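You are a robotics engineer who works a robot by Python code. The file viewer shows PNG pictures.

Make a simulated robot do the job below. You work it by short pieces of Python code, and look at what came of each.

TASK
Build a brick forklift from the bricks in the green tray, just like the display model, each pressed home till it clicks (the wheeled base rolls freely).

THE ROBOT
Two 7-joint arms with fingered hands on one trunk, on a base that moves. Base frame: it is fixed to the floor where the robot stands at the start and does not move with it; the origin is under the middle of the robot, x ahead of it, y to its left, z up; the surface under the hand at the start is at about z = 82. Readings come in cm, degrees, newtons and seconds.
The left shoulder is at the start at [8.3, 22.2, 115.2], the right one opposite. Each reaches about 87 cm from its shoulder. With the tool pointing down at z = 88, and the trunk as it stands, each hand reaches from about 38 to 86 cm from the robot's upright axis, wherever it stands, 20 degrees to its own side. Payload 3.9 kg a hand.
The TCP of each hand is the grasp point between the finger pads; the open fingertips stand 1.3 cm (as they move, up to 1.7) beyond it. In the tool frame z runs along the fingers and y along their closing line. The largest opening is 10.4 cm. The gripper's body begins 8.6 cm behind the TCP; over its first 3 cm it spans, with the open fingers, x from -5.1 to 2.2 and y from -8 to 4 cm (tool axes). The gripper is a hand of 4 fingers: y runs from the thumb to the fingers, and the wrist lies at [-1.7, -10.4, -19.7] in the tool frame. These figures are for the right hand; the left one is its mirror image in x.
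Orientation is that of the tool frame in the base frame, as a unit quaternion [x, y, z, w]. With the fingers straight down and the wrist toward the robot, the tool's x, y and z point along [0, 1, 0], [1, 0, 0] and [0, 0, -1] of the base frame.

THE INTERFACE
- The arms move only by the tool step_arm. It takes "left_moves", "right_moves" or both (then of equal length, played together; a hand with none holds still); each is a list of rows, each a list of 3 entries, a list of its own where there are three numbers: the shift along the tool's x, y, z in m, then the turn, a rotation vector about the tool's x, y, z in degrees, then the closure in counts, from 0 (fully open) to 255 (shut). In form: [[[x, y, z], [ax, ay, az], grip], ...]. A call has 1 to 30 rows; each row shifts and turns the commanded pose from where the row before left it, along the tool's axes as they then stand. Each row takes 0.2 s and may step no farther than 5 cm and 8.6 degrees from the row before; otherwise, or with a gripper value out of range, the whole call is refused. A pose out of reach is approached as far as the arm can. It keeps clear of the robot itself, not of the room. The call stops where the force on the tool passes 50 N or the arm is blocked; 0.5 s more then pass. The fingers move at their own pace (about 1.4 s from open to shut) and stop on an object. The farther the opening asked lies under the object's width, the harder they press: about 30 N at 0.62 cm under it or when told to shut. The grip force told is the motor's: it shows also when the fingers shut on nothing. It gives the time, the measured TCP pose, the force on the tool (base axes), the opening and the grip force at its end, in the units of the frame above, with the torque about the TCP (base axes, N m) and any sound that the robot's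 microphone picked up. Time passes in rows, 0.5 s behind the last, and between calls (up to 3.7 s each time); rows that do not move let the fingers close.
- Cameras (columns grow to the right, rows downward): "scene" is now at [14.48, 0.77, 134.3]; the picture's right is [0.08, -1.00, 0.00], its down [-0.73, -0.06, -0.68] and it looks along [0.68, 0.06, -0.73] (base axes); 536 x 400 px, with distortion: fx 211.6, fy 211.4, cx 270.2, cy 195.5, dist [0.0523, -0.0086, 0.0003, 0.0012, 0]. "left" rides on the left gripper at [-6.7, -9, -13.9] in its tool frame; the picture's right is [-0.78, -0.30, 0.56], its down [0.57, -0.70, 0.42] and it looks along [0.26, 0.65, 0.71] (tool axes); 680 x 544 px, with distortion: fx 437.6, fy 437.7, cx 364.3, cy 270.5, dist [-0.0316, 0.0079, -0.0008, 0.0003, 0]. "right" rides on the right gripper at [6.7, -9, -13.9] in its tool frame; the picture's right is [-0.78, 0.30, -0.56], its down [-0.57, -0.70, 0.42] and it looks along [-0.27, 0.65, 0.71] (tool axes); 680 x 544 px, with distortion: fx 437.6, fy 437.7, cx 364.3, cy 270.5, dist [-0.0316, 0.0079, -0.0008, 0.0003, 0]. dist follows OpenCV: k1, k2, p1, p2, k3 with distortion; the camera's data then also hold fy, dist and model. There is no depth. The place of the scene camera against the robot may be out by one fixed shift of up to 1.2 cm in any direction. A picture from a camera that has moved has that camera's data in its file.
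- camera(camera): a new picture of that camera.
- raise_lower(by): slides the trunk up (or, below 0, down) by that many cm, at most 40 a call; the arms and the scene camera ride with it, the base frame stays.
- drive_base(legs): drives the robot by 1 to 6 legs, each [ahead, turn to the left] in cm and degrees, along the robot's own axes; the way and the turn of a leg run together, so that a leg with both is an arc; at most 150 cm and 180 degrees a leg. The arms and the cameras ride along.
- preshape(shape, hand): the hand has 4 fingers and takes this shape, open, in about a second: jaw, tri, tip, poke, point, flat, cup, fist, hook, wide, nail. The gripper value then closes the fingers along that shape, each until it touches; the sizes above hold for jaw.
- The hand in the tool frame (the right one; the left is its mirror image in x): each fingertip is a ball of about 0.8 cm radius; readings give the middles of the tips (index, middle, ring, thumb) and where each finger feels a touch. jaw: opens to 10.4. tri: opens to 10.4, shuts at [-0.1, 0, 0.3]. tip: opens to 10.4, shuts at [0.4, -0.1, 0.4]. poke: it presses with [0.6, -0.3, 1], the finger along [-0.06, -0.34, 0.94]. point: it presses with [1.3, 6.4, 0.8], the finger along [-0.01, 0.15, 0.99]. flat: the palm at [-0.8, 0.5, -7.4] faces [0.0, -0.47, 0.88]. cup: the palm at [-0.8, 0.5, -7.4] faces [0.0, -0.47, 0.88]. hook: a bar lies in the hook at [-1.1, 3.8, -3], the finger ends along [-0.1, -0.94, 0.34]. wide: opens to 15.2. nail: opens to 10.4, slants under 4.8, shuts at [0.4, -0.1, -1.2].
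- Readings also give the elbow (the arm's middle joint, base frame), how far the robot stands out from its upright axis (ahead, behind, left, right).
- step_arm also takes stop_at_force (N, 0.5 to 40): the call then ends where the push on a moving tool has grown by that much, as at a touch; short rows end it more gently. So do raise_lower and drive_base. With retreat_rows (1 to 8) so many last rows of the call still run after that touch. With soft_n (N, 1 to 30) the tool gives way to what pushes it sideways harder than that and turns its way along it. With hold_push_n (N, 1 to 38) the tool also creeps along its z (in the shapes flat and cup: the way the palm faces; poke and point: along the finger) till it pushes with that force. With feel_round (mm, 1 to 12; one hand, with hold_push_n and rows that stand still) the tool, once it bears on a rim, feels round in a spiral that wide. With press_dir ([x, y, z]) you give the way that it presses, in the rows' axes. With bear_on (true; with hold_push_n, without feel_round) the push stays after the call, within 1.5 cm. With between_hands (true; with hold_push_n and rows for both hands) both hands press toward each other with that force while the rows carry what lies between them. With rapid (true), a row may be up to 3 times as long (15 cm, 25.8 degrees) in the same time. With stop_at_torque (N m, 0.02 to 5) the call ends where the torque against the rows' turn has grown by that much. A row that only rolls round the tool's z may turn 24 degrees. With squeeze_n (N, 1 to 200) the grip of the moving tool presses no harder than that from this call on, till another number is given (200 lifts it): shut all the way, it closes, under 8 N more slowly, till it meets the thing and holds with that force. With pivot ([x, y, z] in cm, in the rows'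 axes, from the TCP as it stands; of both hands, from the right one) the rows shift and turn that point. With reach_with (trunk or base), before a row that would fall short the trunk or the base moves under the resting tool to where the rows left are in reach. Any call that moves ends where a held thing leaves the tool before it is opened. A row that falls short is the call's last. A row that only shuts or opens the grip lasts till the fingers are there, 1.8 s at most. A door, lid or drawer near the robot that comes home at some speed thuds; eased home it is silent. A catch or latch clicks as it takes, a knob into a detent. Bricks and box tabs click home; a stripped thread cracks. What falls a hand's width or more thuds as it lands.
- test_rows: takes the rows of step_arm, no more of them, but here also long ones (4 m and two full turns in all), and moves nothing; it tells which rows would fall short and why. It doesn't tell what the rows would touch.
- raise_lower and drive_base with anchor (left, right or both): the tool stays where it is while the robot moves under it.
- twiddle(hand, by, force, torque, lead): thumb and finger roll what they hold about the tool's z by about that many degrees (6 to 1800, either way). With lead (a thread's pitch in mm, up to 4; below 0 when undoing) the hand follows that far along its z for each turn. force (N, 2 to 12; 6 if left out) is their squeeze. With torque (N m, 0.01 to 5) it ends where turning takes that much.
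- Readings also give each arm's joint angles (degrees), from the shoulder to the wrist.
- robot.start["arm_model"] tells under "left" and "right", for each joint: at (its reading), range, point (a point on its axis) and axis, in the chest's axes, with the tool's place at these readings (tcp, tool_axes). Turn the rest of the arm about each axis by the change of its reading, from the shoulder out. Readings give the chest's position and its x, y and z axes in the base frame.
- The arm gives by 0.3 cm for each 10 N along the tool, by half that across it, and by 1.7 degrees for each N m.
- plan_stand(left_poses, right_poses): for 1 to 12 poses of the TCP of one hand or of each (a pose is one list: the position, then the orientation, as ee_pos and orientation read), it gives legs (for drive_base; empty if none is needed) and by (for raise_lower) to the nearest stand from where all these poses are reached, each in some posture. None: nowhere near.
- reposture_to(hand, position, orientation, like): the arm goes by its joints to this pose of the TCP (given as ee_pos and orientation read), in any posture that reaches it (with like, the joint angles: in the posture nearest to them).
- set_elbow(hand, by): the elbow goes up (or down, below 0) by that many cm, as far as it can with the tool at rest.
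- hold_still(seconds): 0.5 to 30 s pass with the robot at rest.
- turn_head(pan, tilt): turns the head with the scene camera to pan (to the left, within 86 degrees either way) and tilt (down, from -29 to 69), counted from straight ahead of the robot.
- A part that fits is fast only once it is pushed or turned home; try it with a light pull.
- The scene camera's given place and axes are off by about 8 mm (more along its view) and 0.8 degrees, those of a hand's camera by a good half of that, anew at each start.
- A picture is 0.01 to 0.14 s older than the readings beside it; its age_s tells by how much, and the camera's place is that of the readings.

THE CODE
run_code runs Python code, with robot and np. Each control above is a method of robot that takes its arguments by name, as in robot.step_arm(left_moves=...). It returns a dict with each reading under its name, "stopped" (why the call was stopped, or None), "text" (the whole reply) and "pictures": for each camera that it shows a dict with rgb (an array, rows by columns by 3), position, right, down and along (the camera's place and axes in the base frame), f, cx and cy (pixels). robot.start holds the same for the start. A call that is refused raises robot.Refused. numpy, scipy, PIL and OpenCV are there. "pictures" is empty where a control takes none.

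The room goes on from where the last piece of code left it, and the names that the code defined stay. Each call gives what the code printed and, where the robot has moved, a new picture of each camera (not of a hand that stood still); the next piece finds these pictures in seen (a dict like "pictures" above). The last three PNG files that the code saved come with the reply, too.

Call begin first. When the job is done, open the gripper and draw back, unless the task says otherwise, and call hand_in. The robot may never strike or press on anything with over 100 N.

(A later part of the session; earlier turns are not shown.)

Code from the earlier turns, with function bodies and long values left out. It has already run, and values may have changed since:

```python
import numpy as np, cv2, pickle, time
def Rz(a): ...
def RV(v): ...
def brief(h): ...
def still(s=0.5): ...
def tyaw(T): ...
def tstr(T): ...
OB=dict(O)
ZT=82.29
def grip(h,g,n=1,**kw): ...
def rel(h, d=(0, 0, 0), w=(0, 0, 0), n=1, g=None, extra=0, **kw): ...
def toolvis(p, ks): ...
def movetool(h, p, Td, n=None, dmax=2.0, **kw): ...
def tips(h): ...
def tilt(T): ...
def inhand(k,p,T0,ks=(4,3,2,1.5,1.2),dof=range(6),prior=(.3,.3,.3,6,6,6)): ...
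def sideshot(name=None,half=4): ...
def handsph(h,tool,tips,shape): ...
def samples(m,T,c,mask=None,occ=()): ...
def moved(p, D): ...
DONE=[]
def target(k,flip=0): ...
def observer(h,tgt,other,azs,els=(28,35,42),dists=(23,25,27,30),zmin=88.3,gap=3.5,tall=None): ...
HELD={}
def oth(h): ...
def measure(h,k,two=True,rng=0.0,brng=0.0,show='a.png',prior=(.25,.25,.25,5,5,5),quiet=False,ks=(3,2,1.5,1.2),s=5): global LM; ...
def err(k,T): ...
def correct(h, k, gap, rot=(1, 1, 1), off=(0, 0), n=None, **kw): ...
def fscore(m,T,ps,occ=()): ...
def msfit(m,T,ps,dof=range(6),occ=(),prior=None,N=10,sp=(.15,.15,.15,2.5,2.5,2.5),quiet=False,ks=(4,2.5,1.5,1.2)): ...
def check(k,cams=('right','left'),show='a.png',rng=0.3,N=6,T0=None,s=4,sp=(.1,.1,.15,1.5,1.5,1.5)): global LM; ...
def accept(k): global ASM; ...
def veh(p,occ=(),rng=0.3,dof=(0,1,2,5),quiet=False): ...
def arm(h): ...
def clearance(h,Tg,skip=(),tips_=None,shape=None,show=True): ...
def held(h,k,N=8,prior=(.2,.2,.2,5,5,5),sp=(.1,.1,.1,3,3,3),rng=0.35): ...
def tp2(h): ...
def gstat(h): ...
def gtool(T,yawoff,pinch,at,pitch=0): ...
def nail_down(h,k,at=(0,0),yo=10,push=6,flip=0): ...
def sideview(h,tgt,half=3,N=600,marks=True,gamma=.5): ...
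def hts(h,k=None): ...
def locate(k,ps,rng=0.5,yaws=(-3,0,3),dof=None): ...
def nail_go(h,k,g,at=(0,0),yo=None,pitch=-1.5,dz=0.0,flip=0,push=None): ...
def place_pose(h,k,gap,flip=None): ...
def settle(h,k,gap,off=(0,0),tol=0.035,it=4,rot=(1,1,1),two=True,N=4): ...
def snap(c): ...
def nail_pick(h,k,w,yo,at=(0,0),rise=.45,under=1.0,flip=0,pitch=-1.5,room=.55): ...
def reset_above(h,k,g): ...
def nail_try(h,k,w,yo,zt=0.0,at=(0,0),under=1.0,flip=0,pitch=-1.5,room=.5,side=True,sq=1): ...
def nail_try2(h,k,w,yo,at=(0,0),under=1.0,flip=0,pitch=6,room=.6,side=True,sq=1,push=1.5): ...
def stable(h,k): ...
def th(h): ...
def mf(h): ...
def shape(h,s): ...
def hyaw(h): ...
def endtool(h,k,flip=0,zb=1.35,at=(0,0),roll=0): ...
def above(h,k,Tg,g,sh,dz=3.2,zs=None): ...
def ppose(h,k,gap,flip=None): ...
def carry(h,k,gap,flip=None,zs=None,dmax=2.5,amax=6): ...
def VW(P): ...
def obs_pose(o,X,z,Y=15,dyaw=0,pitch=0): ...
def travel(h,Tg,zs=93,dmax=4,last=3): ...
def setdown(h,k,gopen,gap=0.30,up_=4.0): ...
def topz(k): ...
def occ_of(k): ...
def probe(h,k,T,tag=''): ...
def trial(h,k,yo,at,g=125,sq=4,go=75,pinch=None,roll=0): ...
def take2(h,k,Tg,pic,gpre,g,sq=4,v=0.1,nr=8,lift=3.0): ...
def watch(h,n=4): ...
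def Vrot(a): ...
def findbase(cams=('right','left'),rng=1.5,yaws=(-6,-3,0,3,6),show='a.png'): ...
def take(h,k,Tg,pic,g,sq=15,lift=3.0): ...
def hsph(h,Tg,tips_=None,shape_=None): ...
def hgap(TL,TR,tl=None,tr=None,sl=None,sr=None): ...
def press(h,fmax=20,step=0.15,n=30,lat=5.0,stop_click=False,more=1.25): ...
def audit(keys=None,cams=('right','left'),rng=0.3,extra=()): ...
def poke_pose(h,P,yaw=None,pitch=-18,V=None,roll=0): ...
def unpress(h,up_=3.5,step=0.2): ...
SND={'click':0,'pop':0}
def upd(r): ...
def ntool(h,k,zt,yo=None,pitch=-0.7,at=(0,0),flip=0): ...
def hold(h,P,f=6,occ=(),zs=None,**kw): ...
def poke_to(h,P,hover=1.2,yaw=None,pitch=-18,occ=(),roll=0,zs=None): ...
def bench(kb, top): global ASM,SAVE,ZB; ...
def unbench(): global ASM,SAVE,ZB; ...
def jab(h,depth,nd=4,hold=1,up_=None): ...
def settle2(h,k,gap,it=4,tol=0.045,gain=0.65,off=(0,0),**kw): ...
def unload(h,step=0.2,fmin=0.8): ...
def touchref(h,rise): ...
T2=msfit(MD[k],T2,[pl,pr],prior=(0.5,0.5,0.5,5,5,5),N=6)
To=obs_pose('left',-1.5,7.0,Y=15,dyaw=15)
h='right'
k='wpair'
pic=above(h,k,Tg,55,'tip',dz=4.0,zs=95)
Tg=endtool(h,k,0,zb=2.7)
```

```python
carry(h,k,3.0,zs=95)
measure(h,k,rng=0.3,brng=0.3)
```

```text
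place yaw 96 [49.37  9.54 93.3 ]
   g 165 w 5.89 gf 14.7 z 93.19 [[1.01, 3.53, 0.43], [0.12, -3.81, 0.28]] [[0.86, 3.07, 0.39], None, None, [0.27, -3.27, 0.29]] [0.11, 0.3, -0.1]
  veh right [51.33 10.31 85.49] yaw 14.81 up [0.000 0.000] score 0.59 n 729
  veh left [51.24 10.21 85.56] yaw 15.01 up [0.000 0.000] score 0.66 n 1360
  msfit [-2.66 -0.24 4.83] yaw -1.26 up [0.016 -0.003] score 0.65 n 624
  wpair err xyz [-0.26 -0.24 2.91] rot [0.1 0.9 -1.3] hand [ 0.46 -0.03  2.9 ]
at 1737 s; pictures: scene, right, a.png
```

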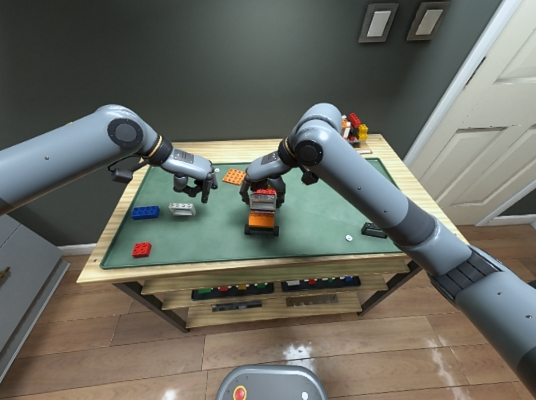

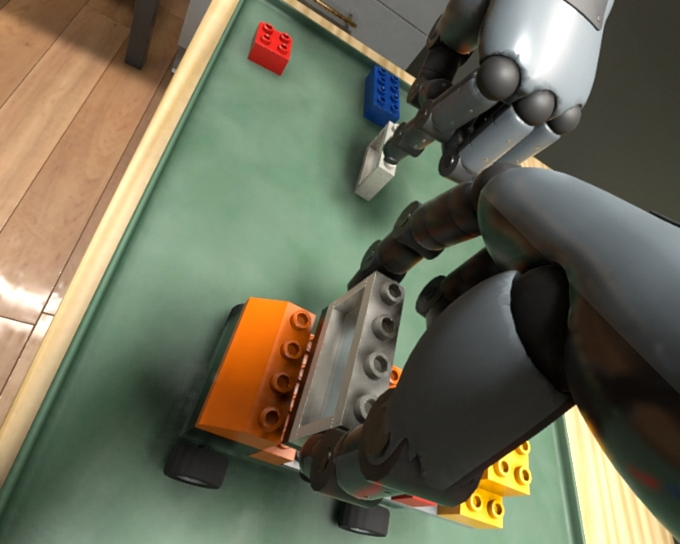

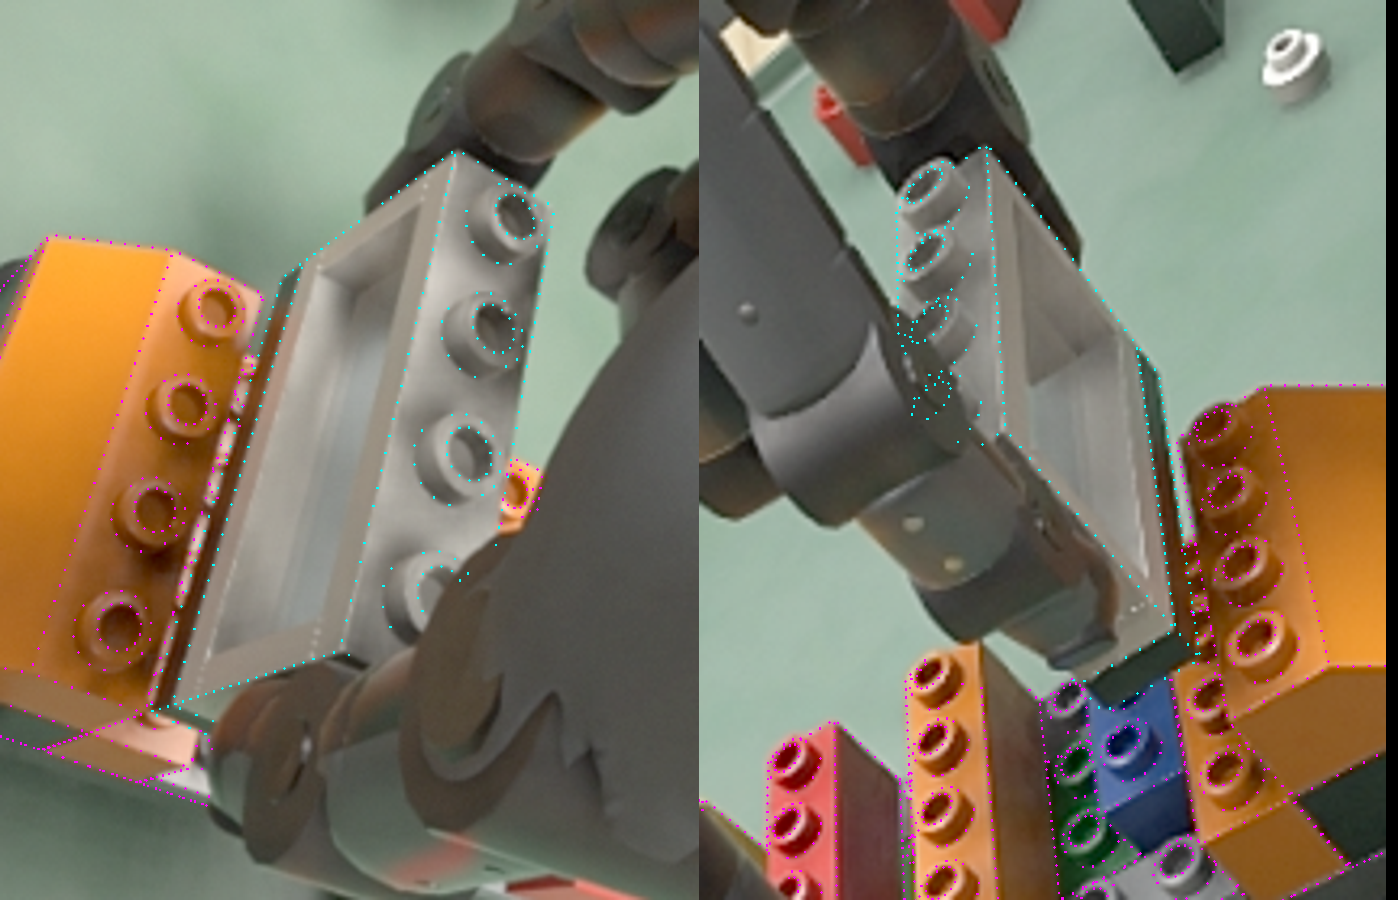

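```python
correct(h,k,2.8,off=(0.22,0)); still(0.5); measure(h,k,quiet=True,N=4)
correct(h,k,1.5,off=(0.2,0)); still(0.5); gstat(h); measure(h,k,quiet=True,N=4)
correct(h,k,0.7,off=(0.12,0)); still(0.5); gstat(h); measure(h,k,quiet=True,N=4)
```

```text
wpair err xyz [0.27 -0.01 2.86] rot [-0.4 -0.3 0.6] hand [ 0.4  -0.03  2.9 ]
   g 165 w 5.85 gf 14.7 z 91.84 [[1.01, 3.53, 0.43], [-0.09, -3.8, 0.29]] [[0.9, 3.05, 0.36], None, None, [0.02, -3.2, 0.24]] [-0.14, -0.24, -0.14]
  wpair err xyz [0.26 -0.06 1.46] rot [0.1 -0.5 0.9] hand [ 0.34 -0.02  2.88]
   g 165 w 5.85 gf 15.4 z 91.07 [[1.01, 3.53, 0.43], [-0.09, -3.8, 0.29]] [[0.88, 3.11, 0.37], None, None, [0.01, -3.21, 0.35]] [0.14, 0.03, -0.02]
  wpair err xyz [0.11 0.05 0.65] rot [0.0 0.3 0.2] hand [ 0.34 -0.02  2.88]
at 1740 s; pictures: scene, right, a.png
```

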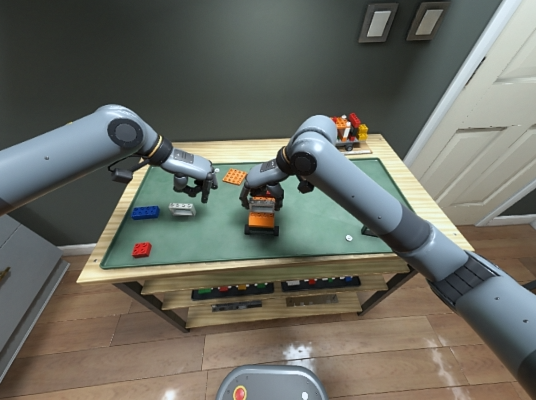

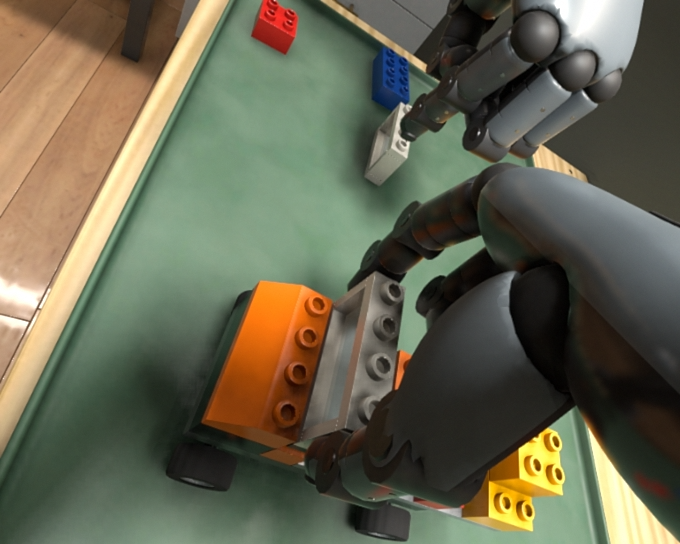

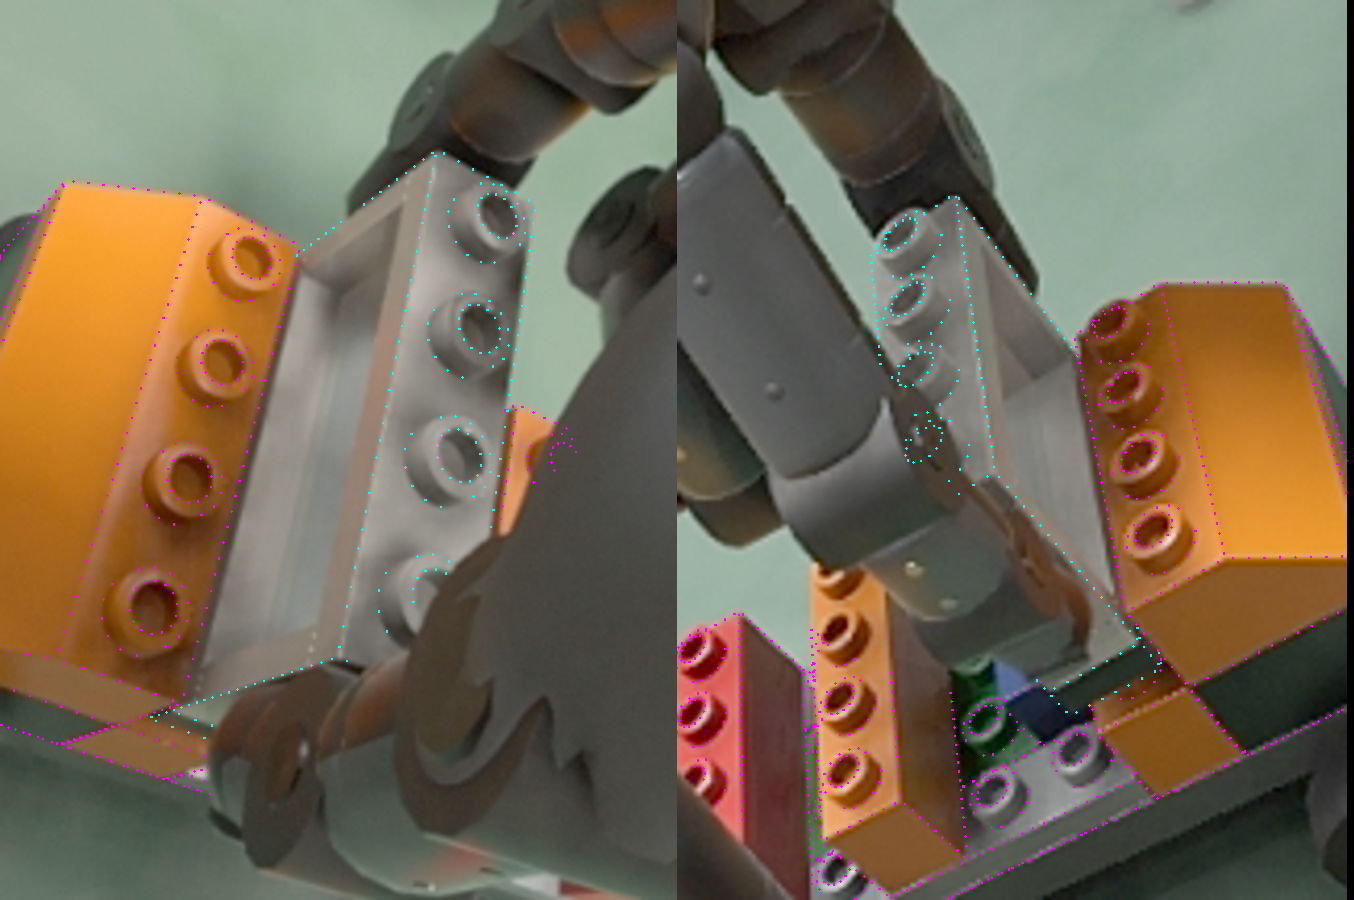

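```python
settle2(h,k,0.5,off=(0.02,0))
gstat(h)
```

```text
wpair err xyz [0.06 0.06 0.52] rot [0.2 -0.3 0.2] hand [ 0.33 -0.02  2.88]
  wpair err xyz [0.05 -0.05 0.51] rot [0.0 0.1 -0.3] hand [ 0.33 -0.03  2.88]
  wpair err xyz [0.05 0.04 0.48] rot [0.2 -0.1 -0.4] hand [ 0.38 -0.03  2.87]
   g 165 w 5.82 gf 15.1 z 90.82 [[1.01, 3.53, 0.43], [-0.02, -3.78, 0.28]] [[0.87, 3.14, 0.4], None, None, [0.04, -3.21, 0.24]] [0.17, 0.08, -0.42]
at 1744 s; pictures: scene
```

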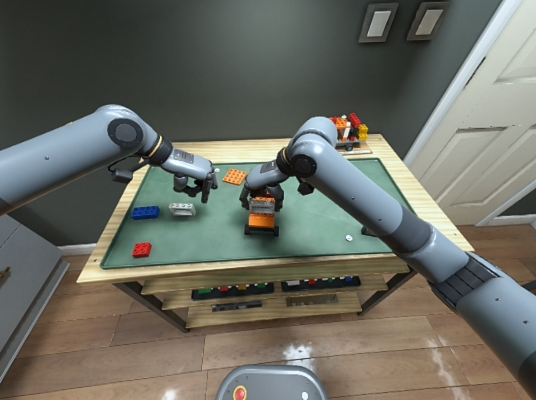

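```python
press(h,fmax=14,step=0.1,n=16,stop_click=True)
gstat(h)
measure(h,k,quiet=True,N=4)
print(SND)
```

```text
>> ['heard: click']
   press 90.91:0.3 90.91:1.0 90.89:2.9 90.87:4.1 90.74:6.0 90.72:7.7 90.56:7.5(0.7,-1.4) 90.53:8.8 90.52:9.7 90.24:8.0 90.24:8.0 90.20:10.1 CLICK
   g 165 w 5.81 gf 15.0 z 90.2 [[1.01, 3.53, 0.43], [-0.02, -3.78, 0.28]] [[0.82, 3.09, 0.41], None, None, [0.02, -3.26, 0.33]] [0.17, -0.48, 10.09]
  wpair err xyz [0.02 -0.00 0.01] rot [0.0 -0.6 -0.0] hand [ 0.33 -0.04  2.78]
{'click': 15, 'pop': 2}
at 1752 s; pictures: scene, right, a.png
```

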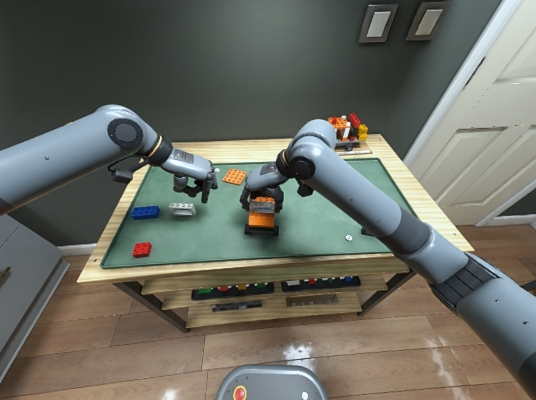

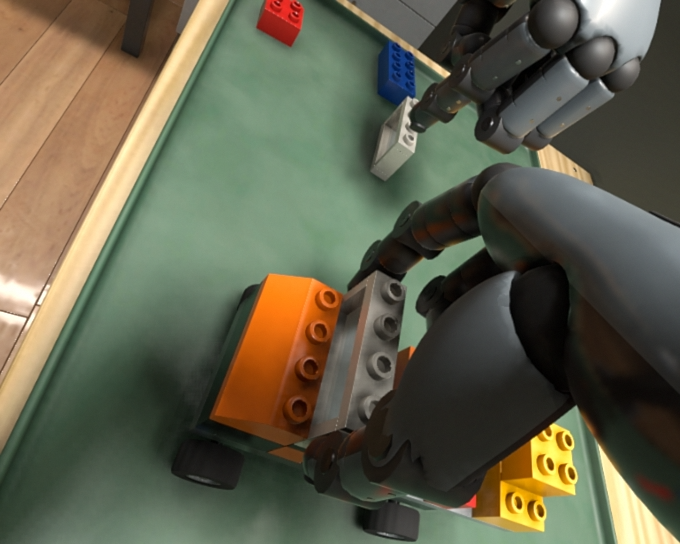

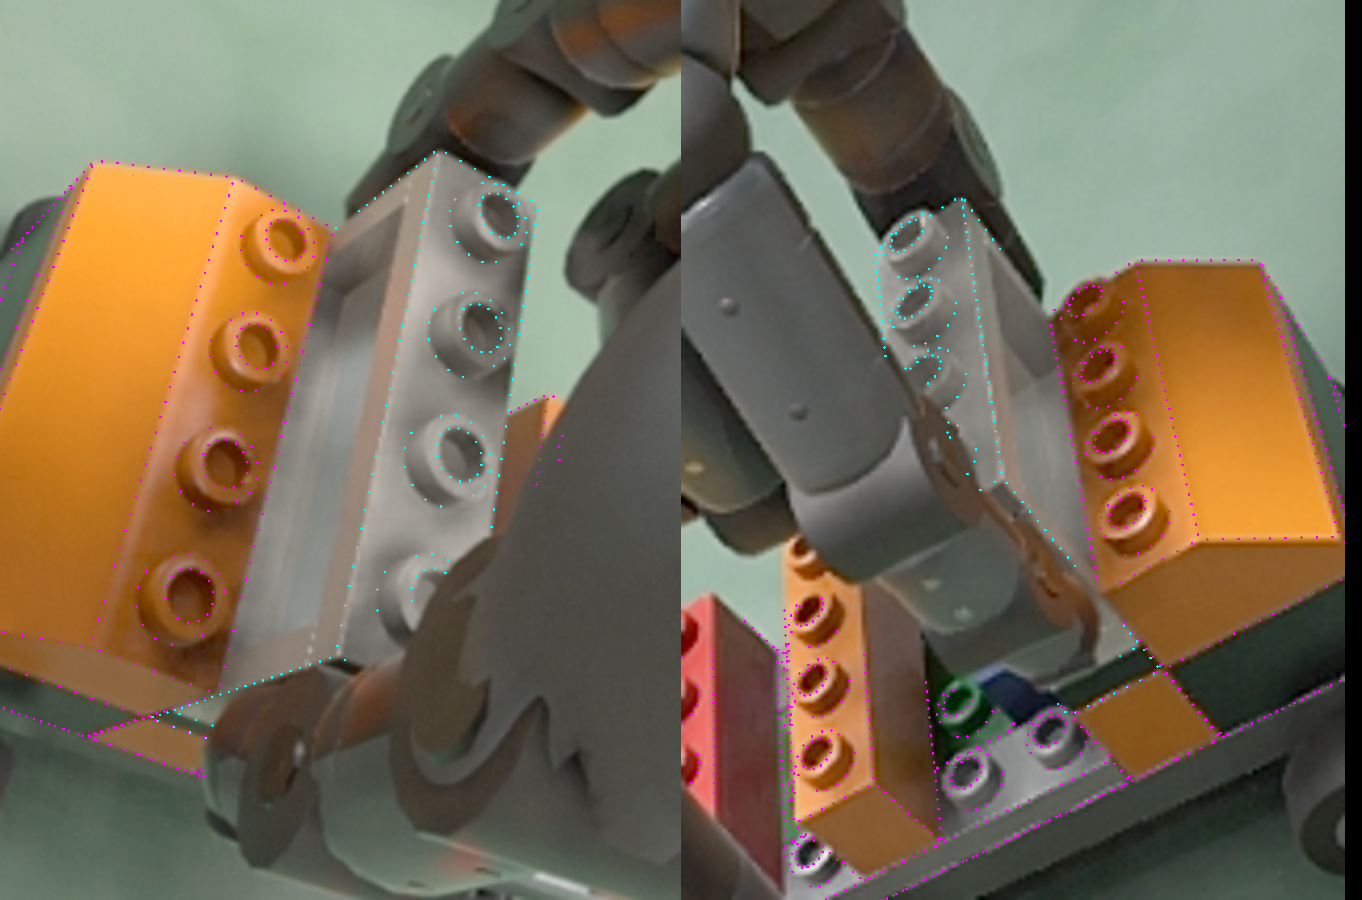

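```python
press(h,fmax=12.5,step=0.1,n=4)
unload(h,step=0.15)
grip(h,125,n=3); grip(h,60,n=4); gstat(h)
rel(h,(0,0,5),n=5); still(0.5)
DONE.append('black14'); OB.pop('wpair',None); accept('winA')
audit()
print(SND)
```

```text
press 90.27:10.8 90.26:12.3 90.24:13.8
   unload 12.4 9.0 7.5 5.4 3.3 0.5
   g 60 w 7.83 gf 0.1 z 90.36 [[1.16, 4.7, 0.34], [-0.01, -4.78, 0.34]] None [-0.06, 0.72, 0.38]
done: ['blue12', 'forkC', 'orangeR', 'black24', 'slope', 'green', 'forkL', 'orangeL', 'redA', 'yellow24', 'yellow22', 'black14', 'winA']
  veh right [51.33 10.23 85.49] yaw 14.94 up [0.000 0.000] score 0.60 n 1063
  veh left [51.32 10.28 85.57] yaw 15.18 up [0.000 0.000] score 0.66 n 1501
  blue12    [ 0.   -0.11  0.06] [-3.   0.2  0.5] score 0.73 n 30
  forkC     [-0.03 -0.02 -0.04] [ 2.7  1.3 -0.4] score 0.57 n 64
  orangeR   [-0.04 -0.    0.04] [0.2 1.8 0.1] score 0.73 n 66
  black24   [ 0.   -0.03  0.04] [-0.6 -0.  -0.2] score 0.58 n 240
  slope     [ 0.    0.   -0.01] [ 0.1  0.  -0.1] score 0.67 n 596
  green     [-0.02  0.02 -0.01] [0.4 0.7 0.5] score 0.60 n 118
  forkL     [-0.02  0.   -0.  ] [-0.3  0.2 -0.2] score 0.67 n 190
  orangeL   [ 0.   -0.    0.01] [-0.1  0.  -0. ] score 0.69 n 396
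  redA      [-0.02  0.12  0.12] [ 0.5 -1.6 -0.1] score 0.69 n 163
  yellow24  [-0.01  0.02 -0.05] [-0.4  0.6 -0.2] score 0.78 n 11
  yellow22  [0. 0. 0.] [0. 0. 0.] score 0.00 n 0
  black14   [-0.06 -0.    0.01] [-0.   2.3 -0.4] score 0.79 n 41
  winA      [-0.01  0.    0.  ] [ 0. -0.  0.] score 0.71 n 483
{'click': 15, 'pop': 2}
at 1763 s; pictures: scene, right
```

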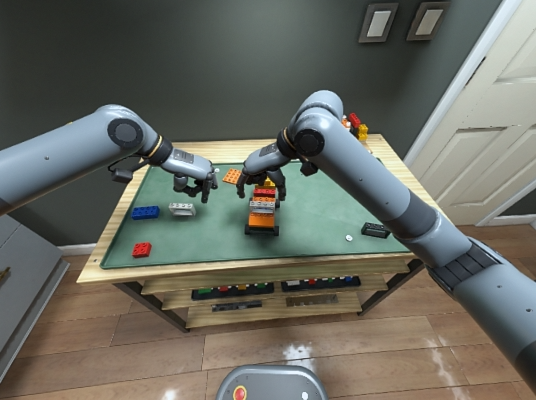

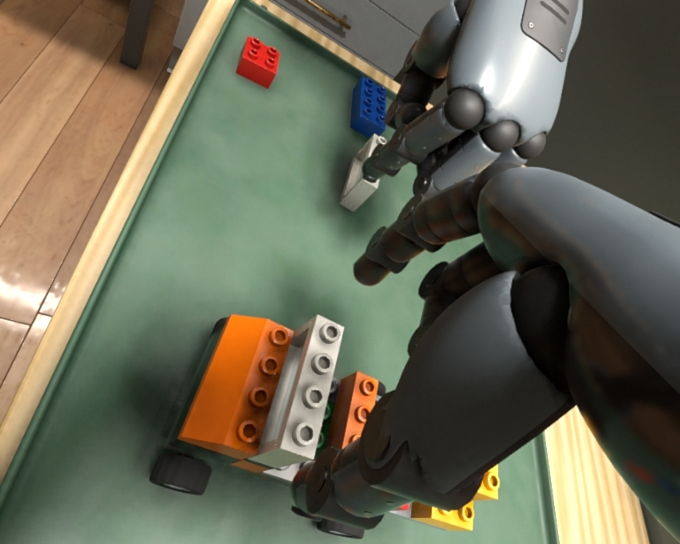

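```python
To=obs_pose('right',1.5,7.0,Y=15,dyaw=-15)
travel('right',To,zs=97)
shape('right','poke')
h='left';k='winB'
Tg=endtool(h,k,1,zb=2.3)
print(tstr(Tg))
pic=above(h,k,Tg,55,'tip',dz=4.0,zs=95)
tips(h)
Tg=endtool(h,k,1,zb=2.3)
clearance(h,Tg,skip=(k,))
```

```text
[46.07 33.18 84.96] yaw 22.49 up [0.000 0.000]
   winB [45.72 32.97 82.27] yaw 14.99 up [0.000 0.000] score 0.63 n 283
left t 1773.1 p [45.88 33.32 88.93] yaw -67.5 z [0.0, -0.002, -1.0] F [0.0, 0.6, 0.2] M [0.01, -0.02, -0.02] w 8.28 gf 0.0 stop None
   tips [[-1.09, 4.77, 0.39], [1.1, -0.33, -4.56], [3.0, -0.72, -5.39], [-0.03, -5.03, 0.32]]
   clear [(1.08, 'blue24'), (9.45, 'red22'), (11.39, 'base')]
at 1773 s; pictures: scene, right, left, a.png
```

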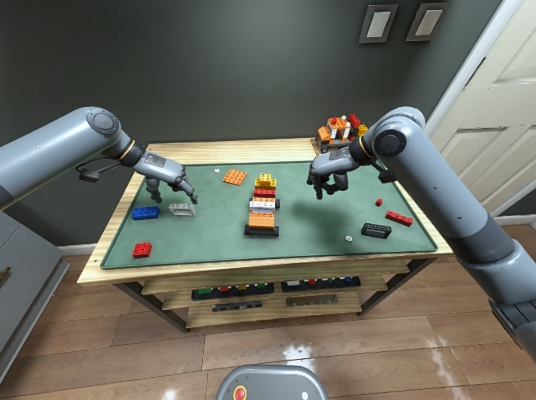

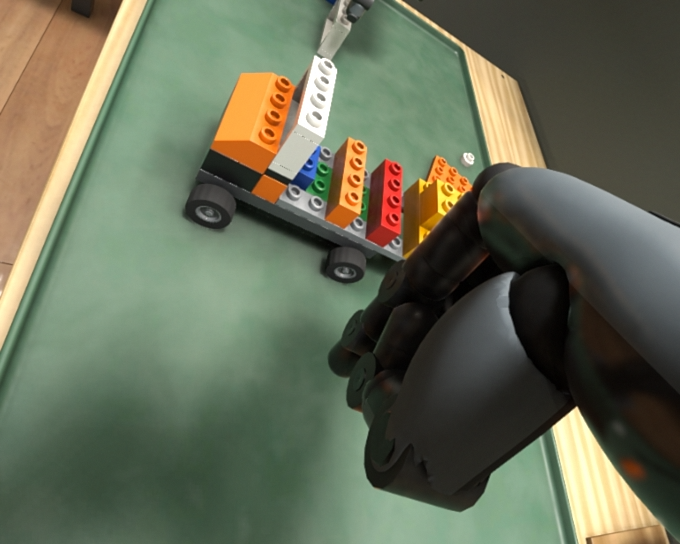

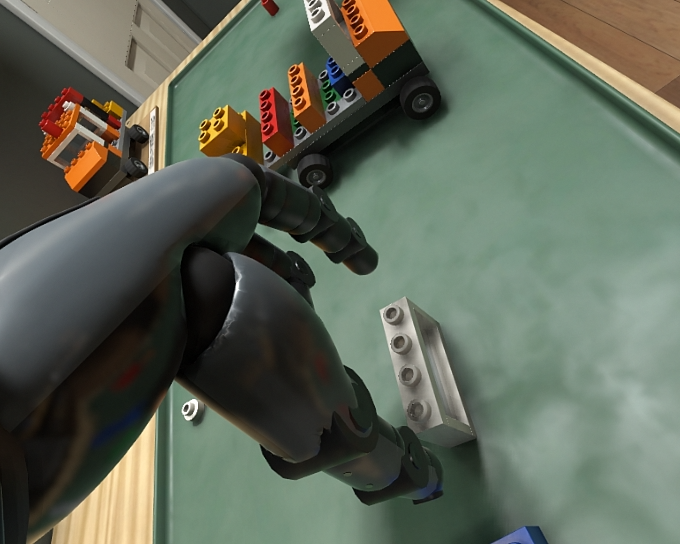

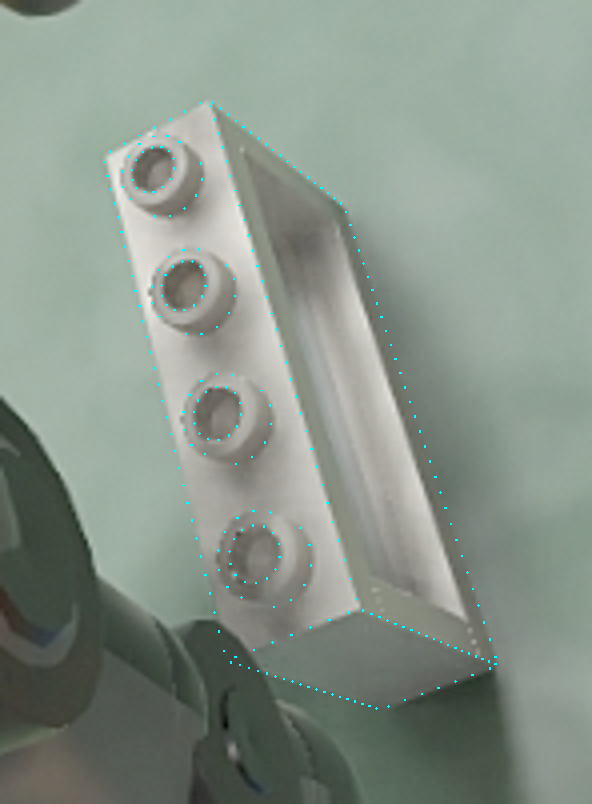

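```python
grip(h,65,n=2)
take(h,k,Tg,pic,165,sq=15)
carry(h,k,1.5,zs=96)
measure(h,k,rng=0.3,brng=0.3)
```

```text
heights [2.21 7.16 7.97 2.23] [-0.24, 0.28, 0.04]
   closed [0.0, -0.3, -0.5] 14.8 [2.14 7.71 8.48 2.34]
   g 165 w 5.81 gf 14.7 z 87.8 [[-0.98, 3.43, 0.46], [0.11, -3.99, 0.32]] [[-0.9, 2.9, 0.31], None, None, [-0.05, -3.35, 0.32]] [-0.08, 0.1, 0.09]
  msfit [45.69 33.14 85.38] yaw 14.00 up [-0.003 -0.012] score 0.57 n 230
   in hand [-0.37 -0.22  2.54] tilt -0.2 -0.7 w 5.81 14.7
   slid -0.04
   place yaw -66 [54.07 10.89 92.1 ]
   g 165 w 5.87 gf 14.8 z 92.05 [[-0.98, 3.43, 0.46], [-0.1, -4.06, 0.25]] [[-0.98, 2.89, 0.44], None, None, [-0.09, -3.4, 0.33]] [-0.02, 0.2, 0.15]
  veh left [51.43 10.19 85.45] yaw 15.05 up [0.000 0.000] score 0.61 n 1122
  veh right [51.28 10.18 85.46] yaw 15.01 up [0.000 0.000] score 0.60 n 1667
  msfit [2.39 0.08 3.97] yaw 0.74 up [-0.001 0.012] score 0.58 n 483
  winB err xyz [-0.01 0.08 1.41] rot [-0.7 -0.1 0.7] hand [-0.42 -0.23  2.58]
at 1785 s; pictures: scene, left, a.png
```

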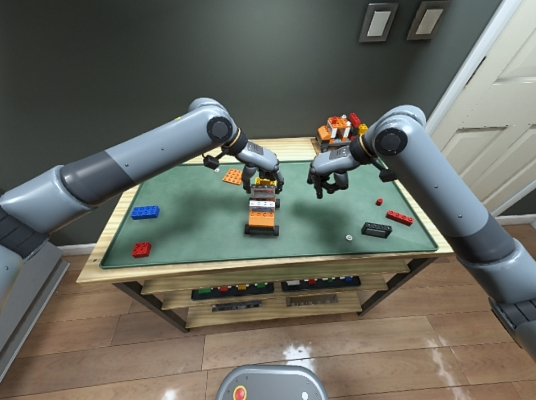

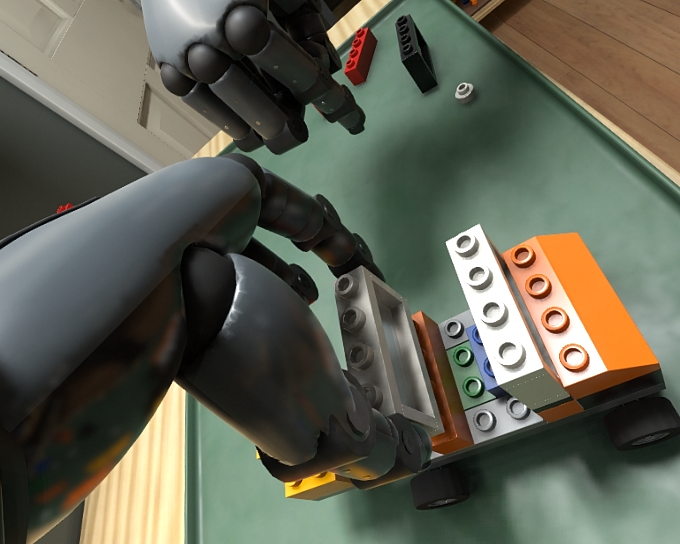

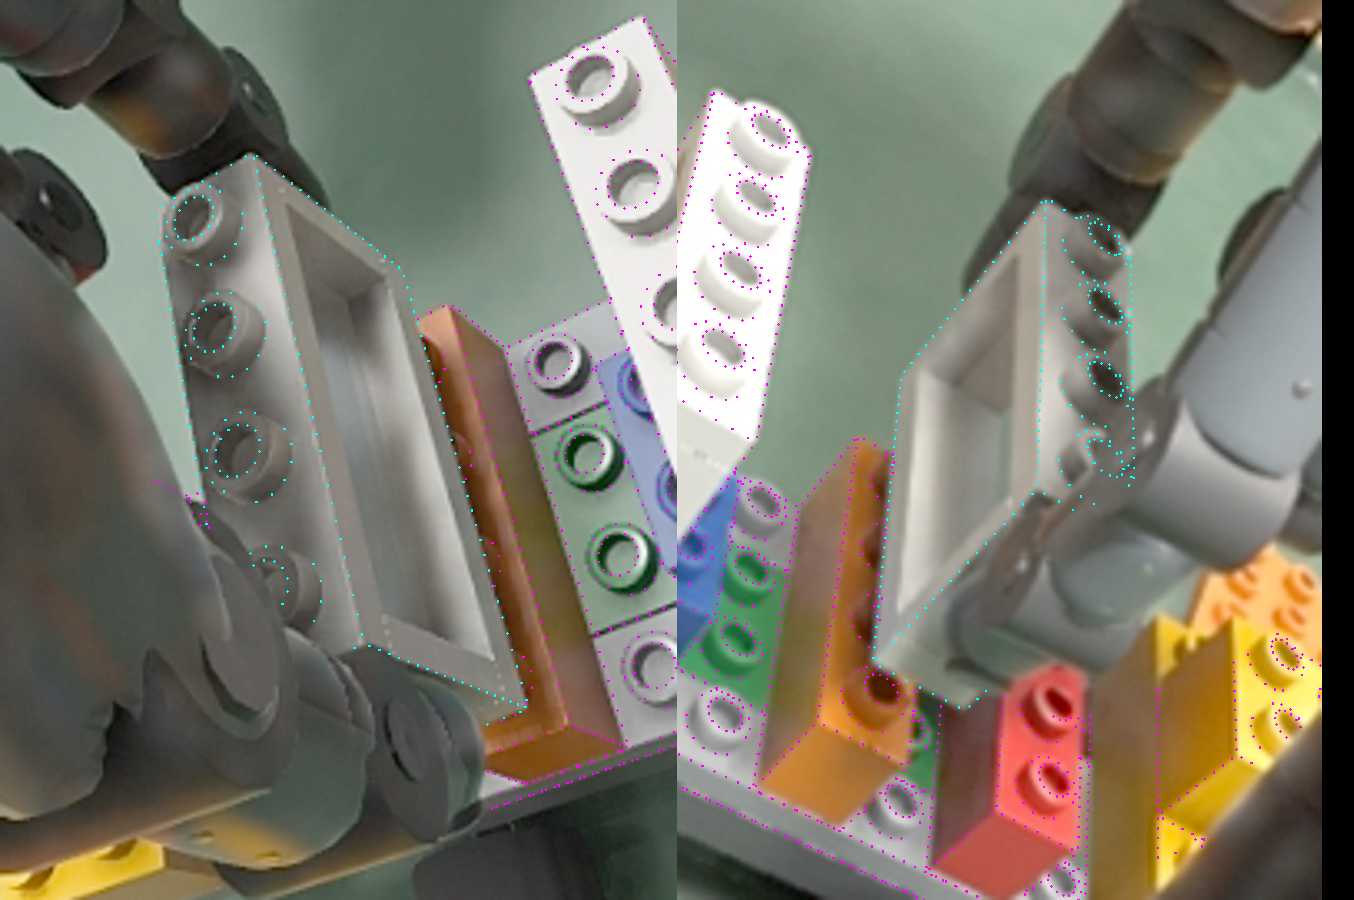

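```python
correct(h,k,0.65); still(0.5); measure(h,k,quiet=True,N=4)
settle2(h,k,0.5)
gstat(h); print(LM['E'])
```

```text
winB err xyz [0.01 -0.00 0.68] rot [-0.4 -0.0 0.2] hand [-0.42 -0.21  2.58]
  winB err xyz [0.08 0.04 0.47] rot [-0.0 -0.4 -0.5] hand [-0.37 -0.21  2.57]
  winB err xyz [0.05 -0.07 0.46] rot [-0.0 0.2 -0.6] hand [-0.37 -0.21  2.58]
  winB err xyz [-0.09 0.02 0.55] rot [0.2 0.5 1.1] hand [-0.43 -0.22  2.56]
  winB err xyz [-0.07 0.00 0.51] rot [0.2 -0.0 0.0] hand [-0.43 -0.21  2.56]
   g 165 w 5.83 gf 14.6 z 91.08 [[-0.98, 3.43, 0.46], [0.02, -3.99, 0.33]] [[-0.85, 2.92, 0.4], None, None, [-0.11, -3.39, 0.24]] [-0.2, -0.08, -0.2]
(array([-0.07,  0.  ,  0.51]), array([ 0.2 , -0.03,  0.03]))
at 1791 s; pictures: scene, left, a.png
```

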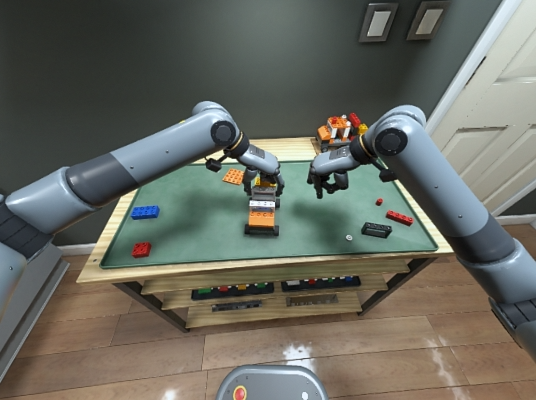

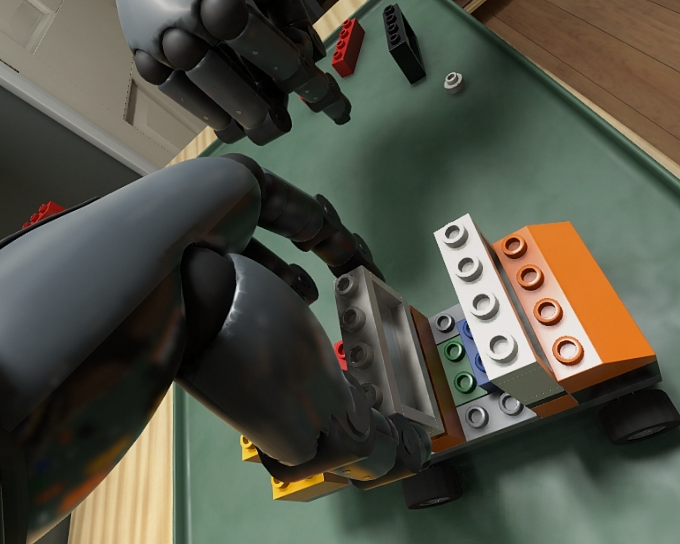

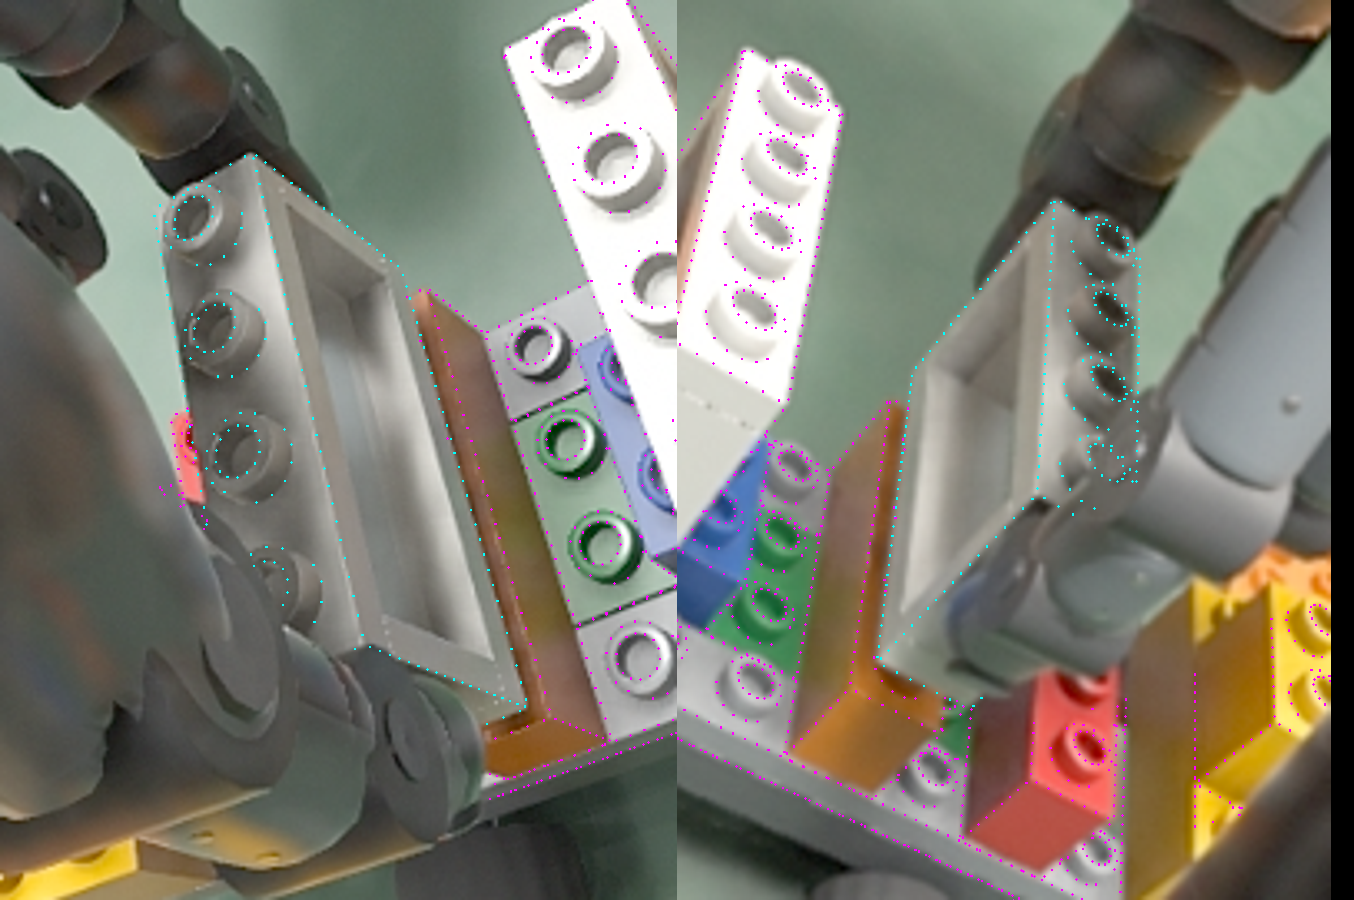

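```python
press(h,fmax=3,step=0.08,n=10,stop_click=True)
measure(h,k,quiet=True,N=4)
E=LM['E']
if np.abs(E[0][:2]).max()<0.09 and np.abs(E[1]).max()<2.5:
    press(h,fmax=14,step=0.1,n=16,stop_click=True)
    gstat(h)
    measure(h,k,quiet=True,N=4)
print(SND)
```

```text
press 90.97:0.9 90.96:0.8 90.93:2.1 90.95:4.0
  winB err xyz [-0.01 0.02 0.41] rot [-0.2 -3.6 -0.9] hand [-0.25 -0.19  2.53]
{'click': 15, 'pop': 2}
at 1793 s; pictures: scene, a.png
```

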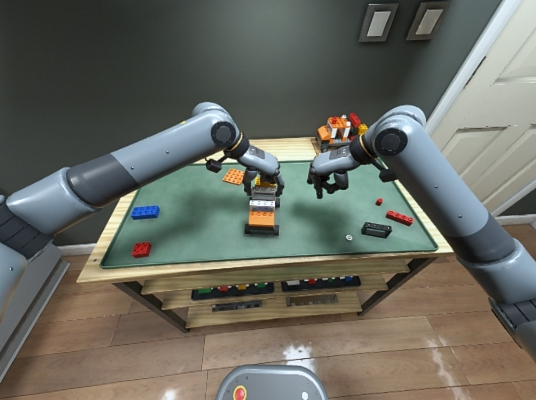

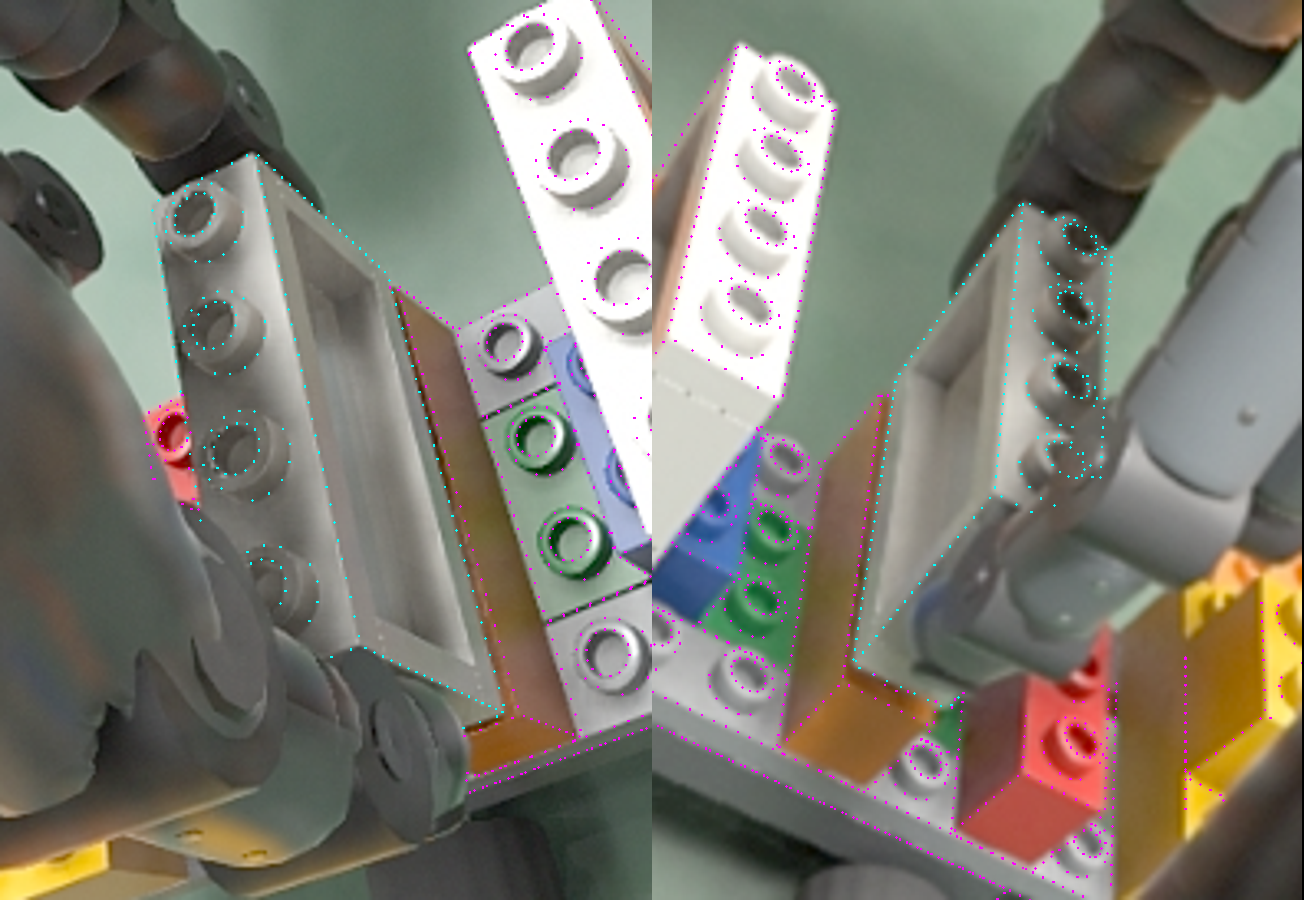

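```python
unload(h,step=0.12)
rel(h,(0,0,0.2),extra=1); still(0.5)
measure(h,k,quiet=True,N=4)
correct(h,k,0.65); still(0.5); measure(h,k,quiet=True,N=4)
settle2(h,k,0.5,tol=0.04)
print(OB['base'][0],tyaw(OB['base']))
```

```text
unload 3.0 -0.2
  winB err xyz [0.30 0.00 0.67] rot [-0.3 -4.0 -0.1] hand [-0.15 -0.15  2.56]
  winB err xyz [0.01 0.03 0.63] rot [0.2 -0.3 -0.1] hand [-0.15 -0.16  2.57]
  winB err xyz [0.03 0.04 0.54] rot [0.2 -0.1 -0.8] hand [-0.1  -0.15  2.55]
  winB err xyz [0.06 -0.00 0.53] rot [-0.1 -0.1 -0.0] hand [-0.09 -0.14  2.56]
  winB err xyz [-0.03 -0.01 0.50] rot [0.0 -0.8 0.6] hand [-0.13 -0.18  2.52]
[51.21 10.19 85.5 ] 14.964645852244248
at 1800 s; pictures: scene, left, a.png
```

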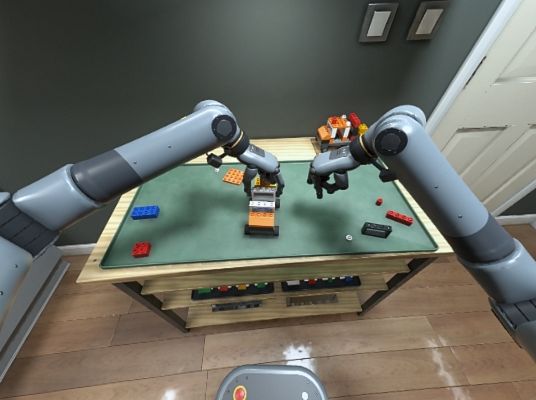

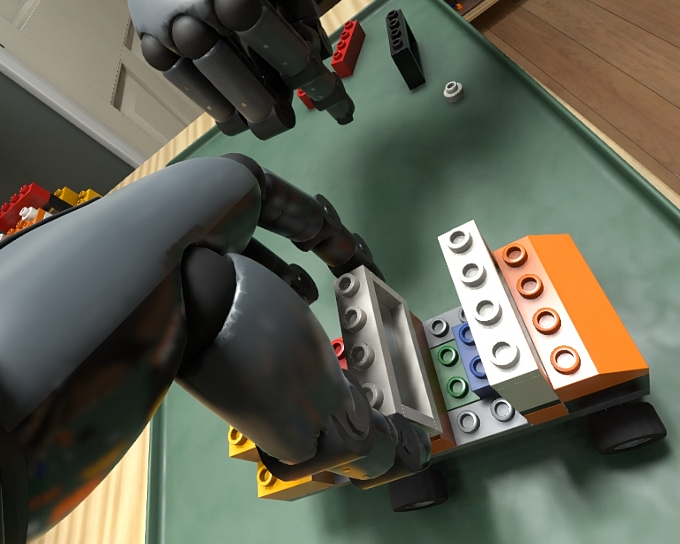

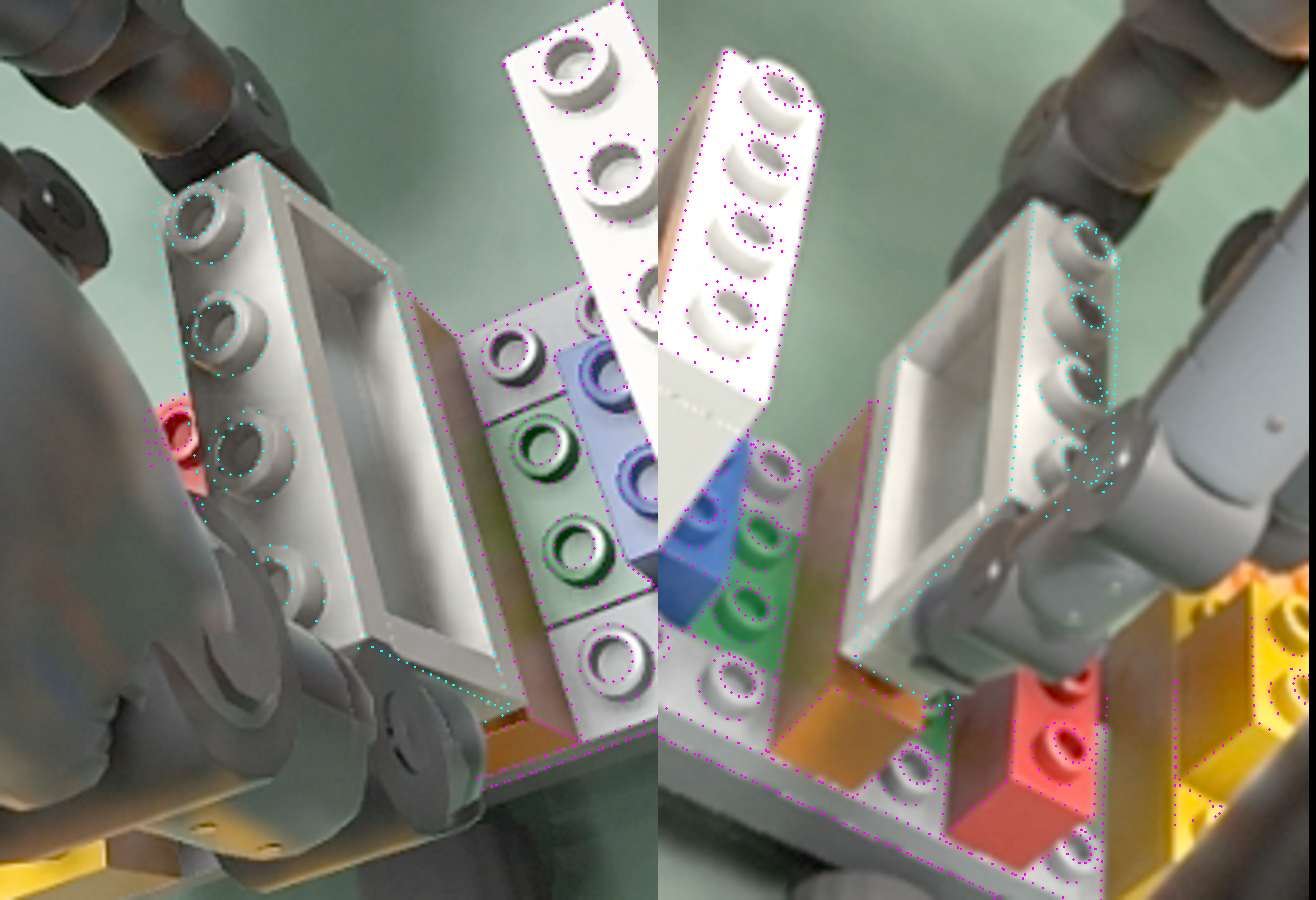

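```python
H0=HELD[h]
HELD[h]=(H0[0]+np.array([-0.28,-0.03,0.04]), RV(np.array([0,-4.,0]))@H0[1]) 
print(HELD[h])
measure(h,k,rng=0.3,N=16,prior=(0.4,0.4,0.4,8,8,8))
```

```text
(array([-0.41, -0.21,  2.56]), array([[ 0.99,  0.14, -0.02],
       [ 0.14, -0.99, -0.01],
       [-0.02,  0.  , -1.  ]]))
  veh left [51.21 10.21 85.49] yaw 14.94 up [0.000 0.000] score 0.64 n 1127
  veh right [51.20 10.17 85.45] yaw 14.98 up [0.000 0.000] score 0.62 n 1534
  msfit [2.14 -0.02 3.03] yaw 0.71 up [0.046 0.000] score 0.67 n 484
  winB err xyz [-0.26 -0.02 0.47] rot [-0.0 2.6 0.7] hand [-0.36 -0.2   2.56]
at 1800 s; pictures: a.png
```

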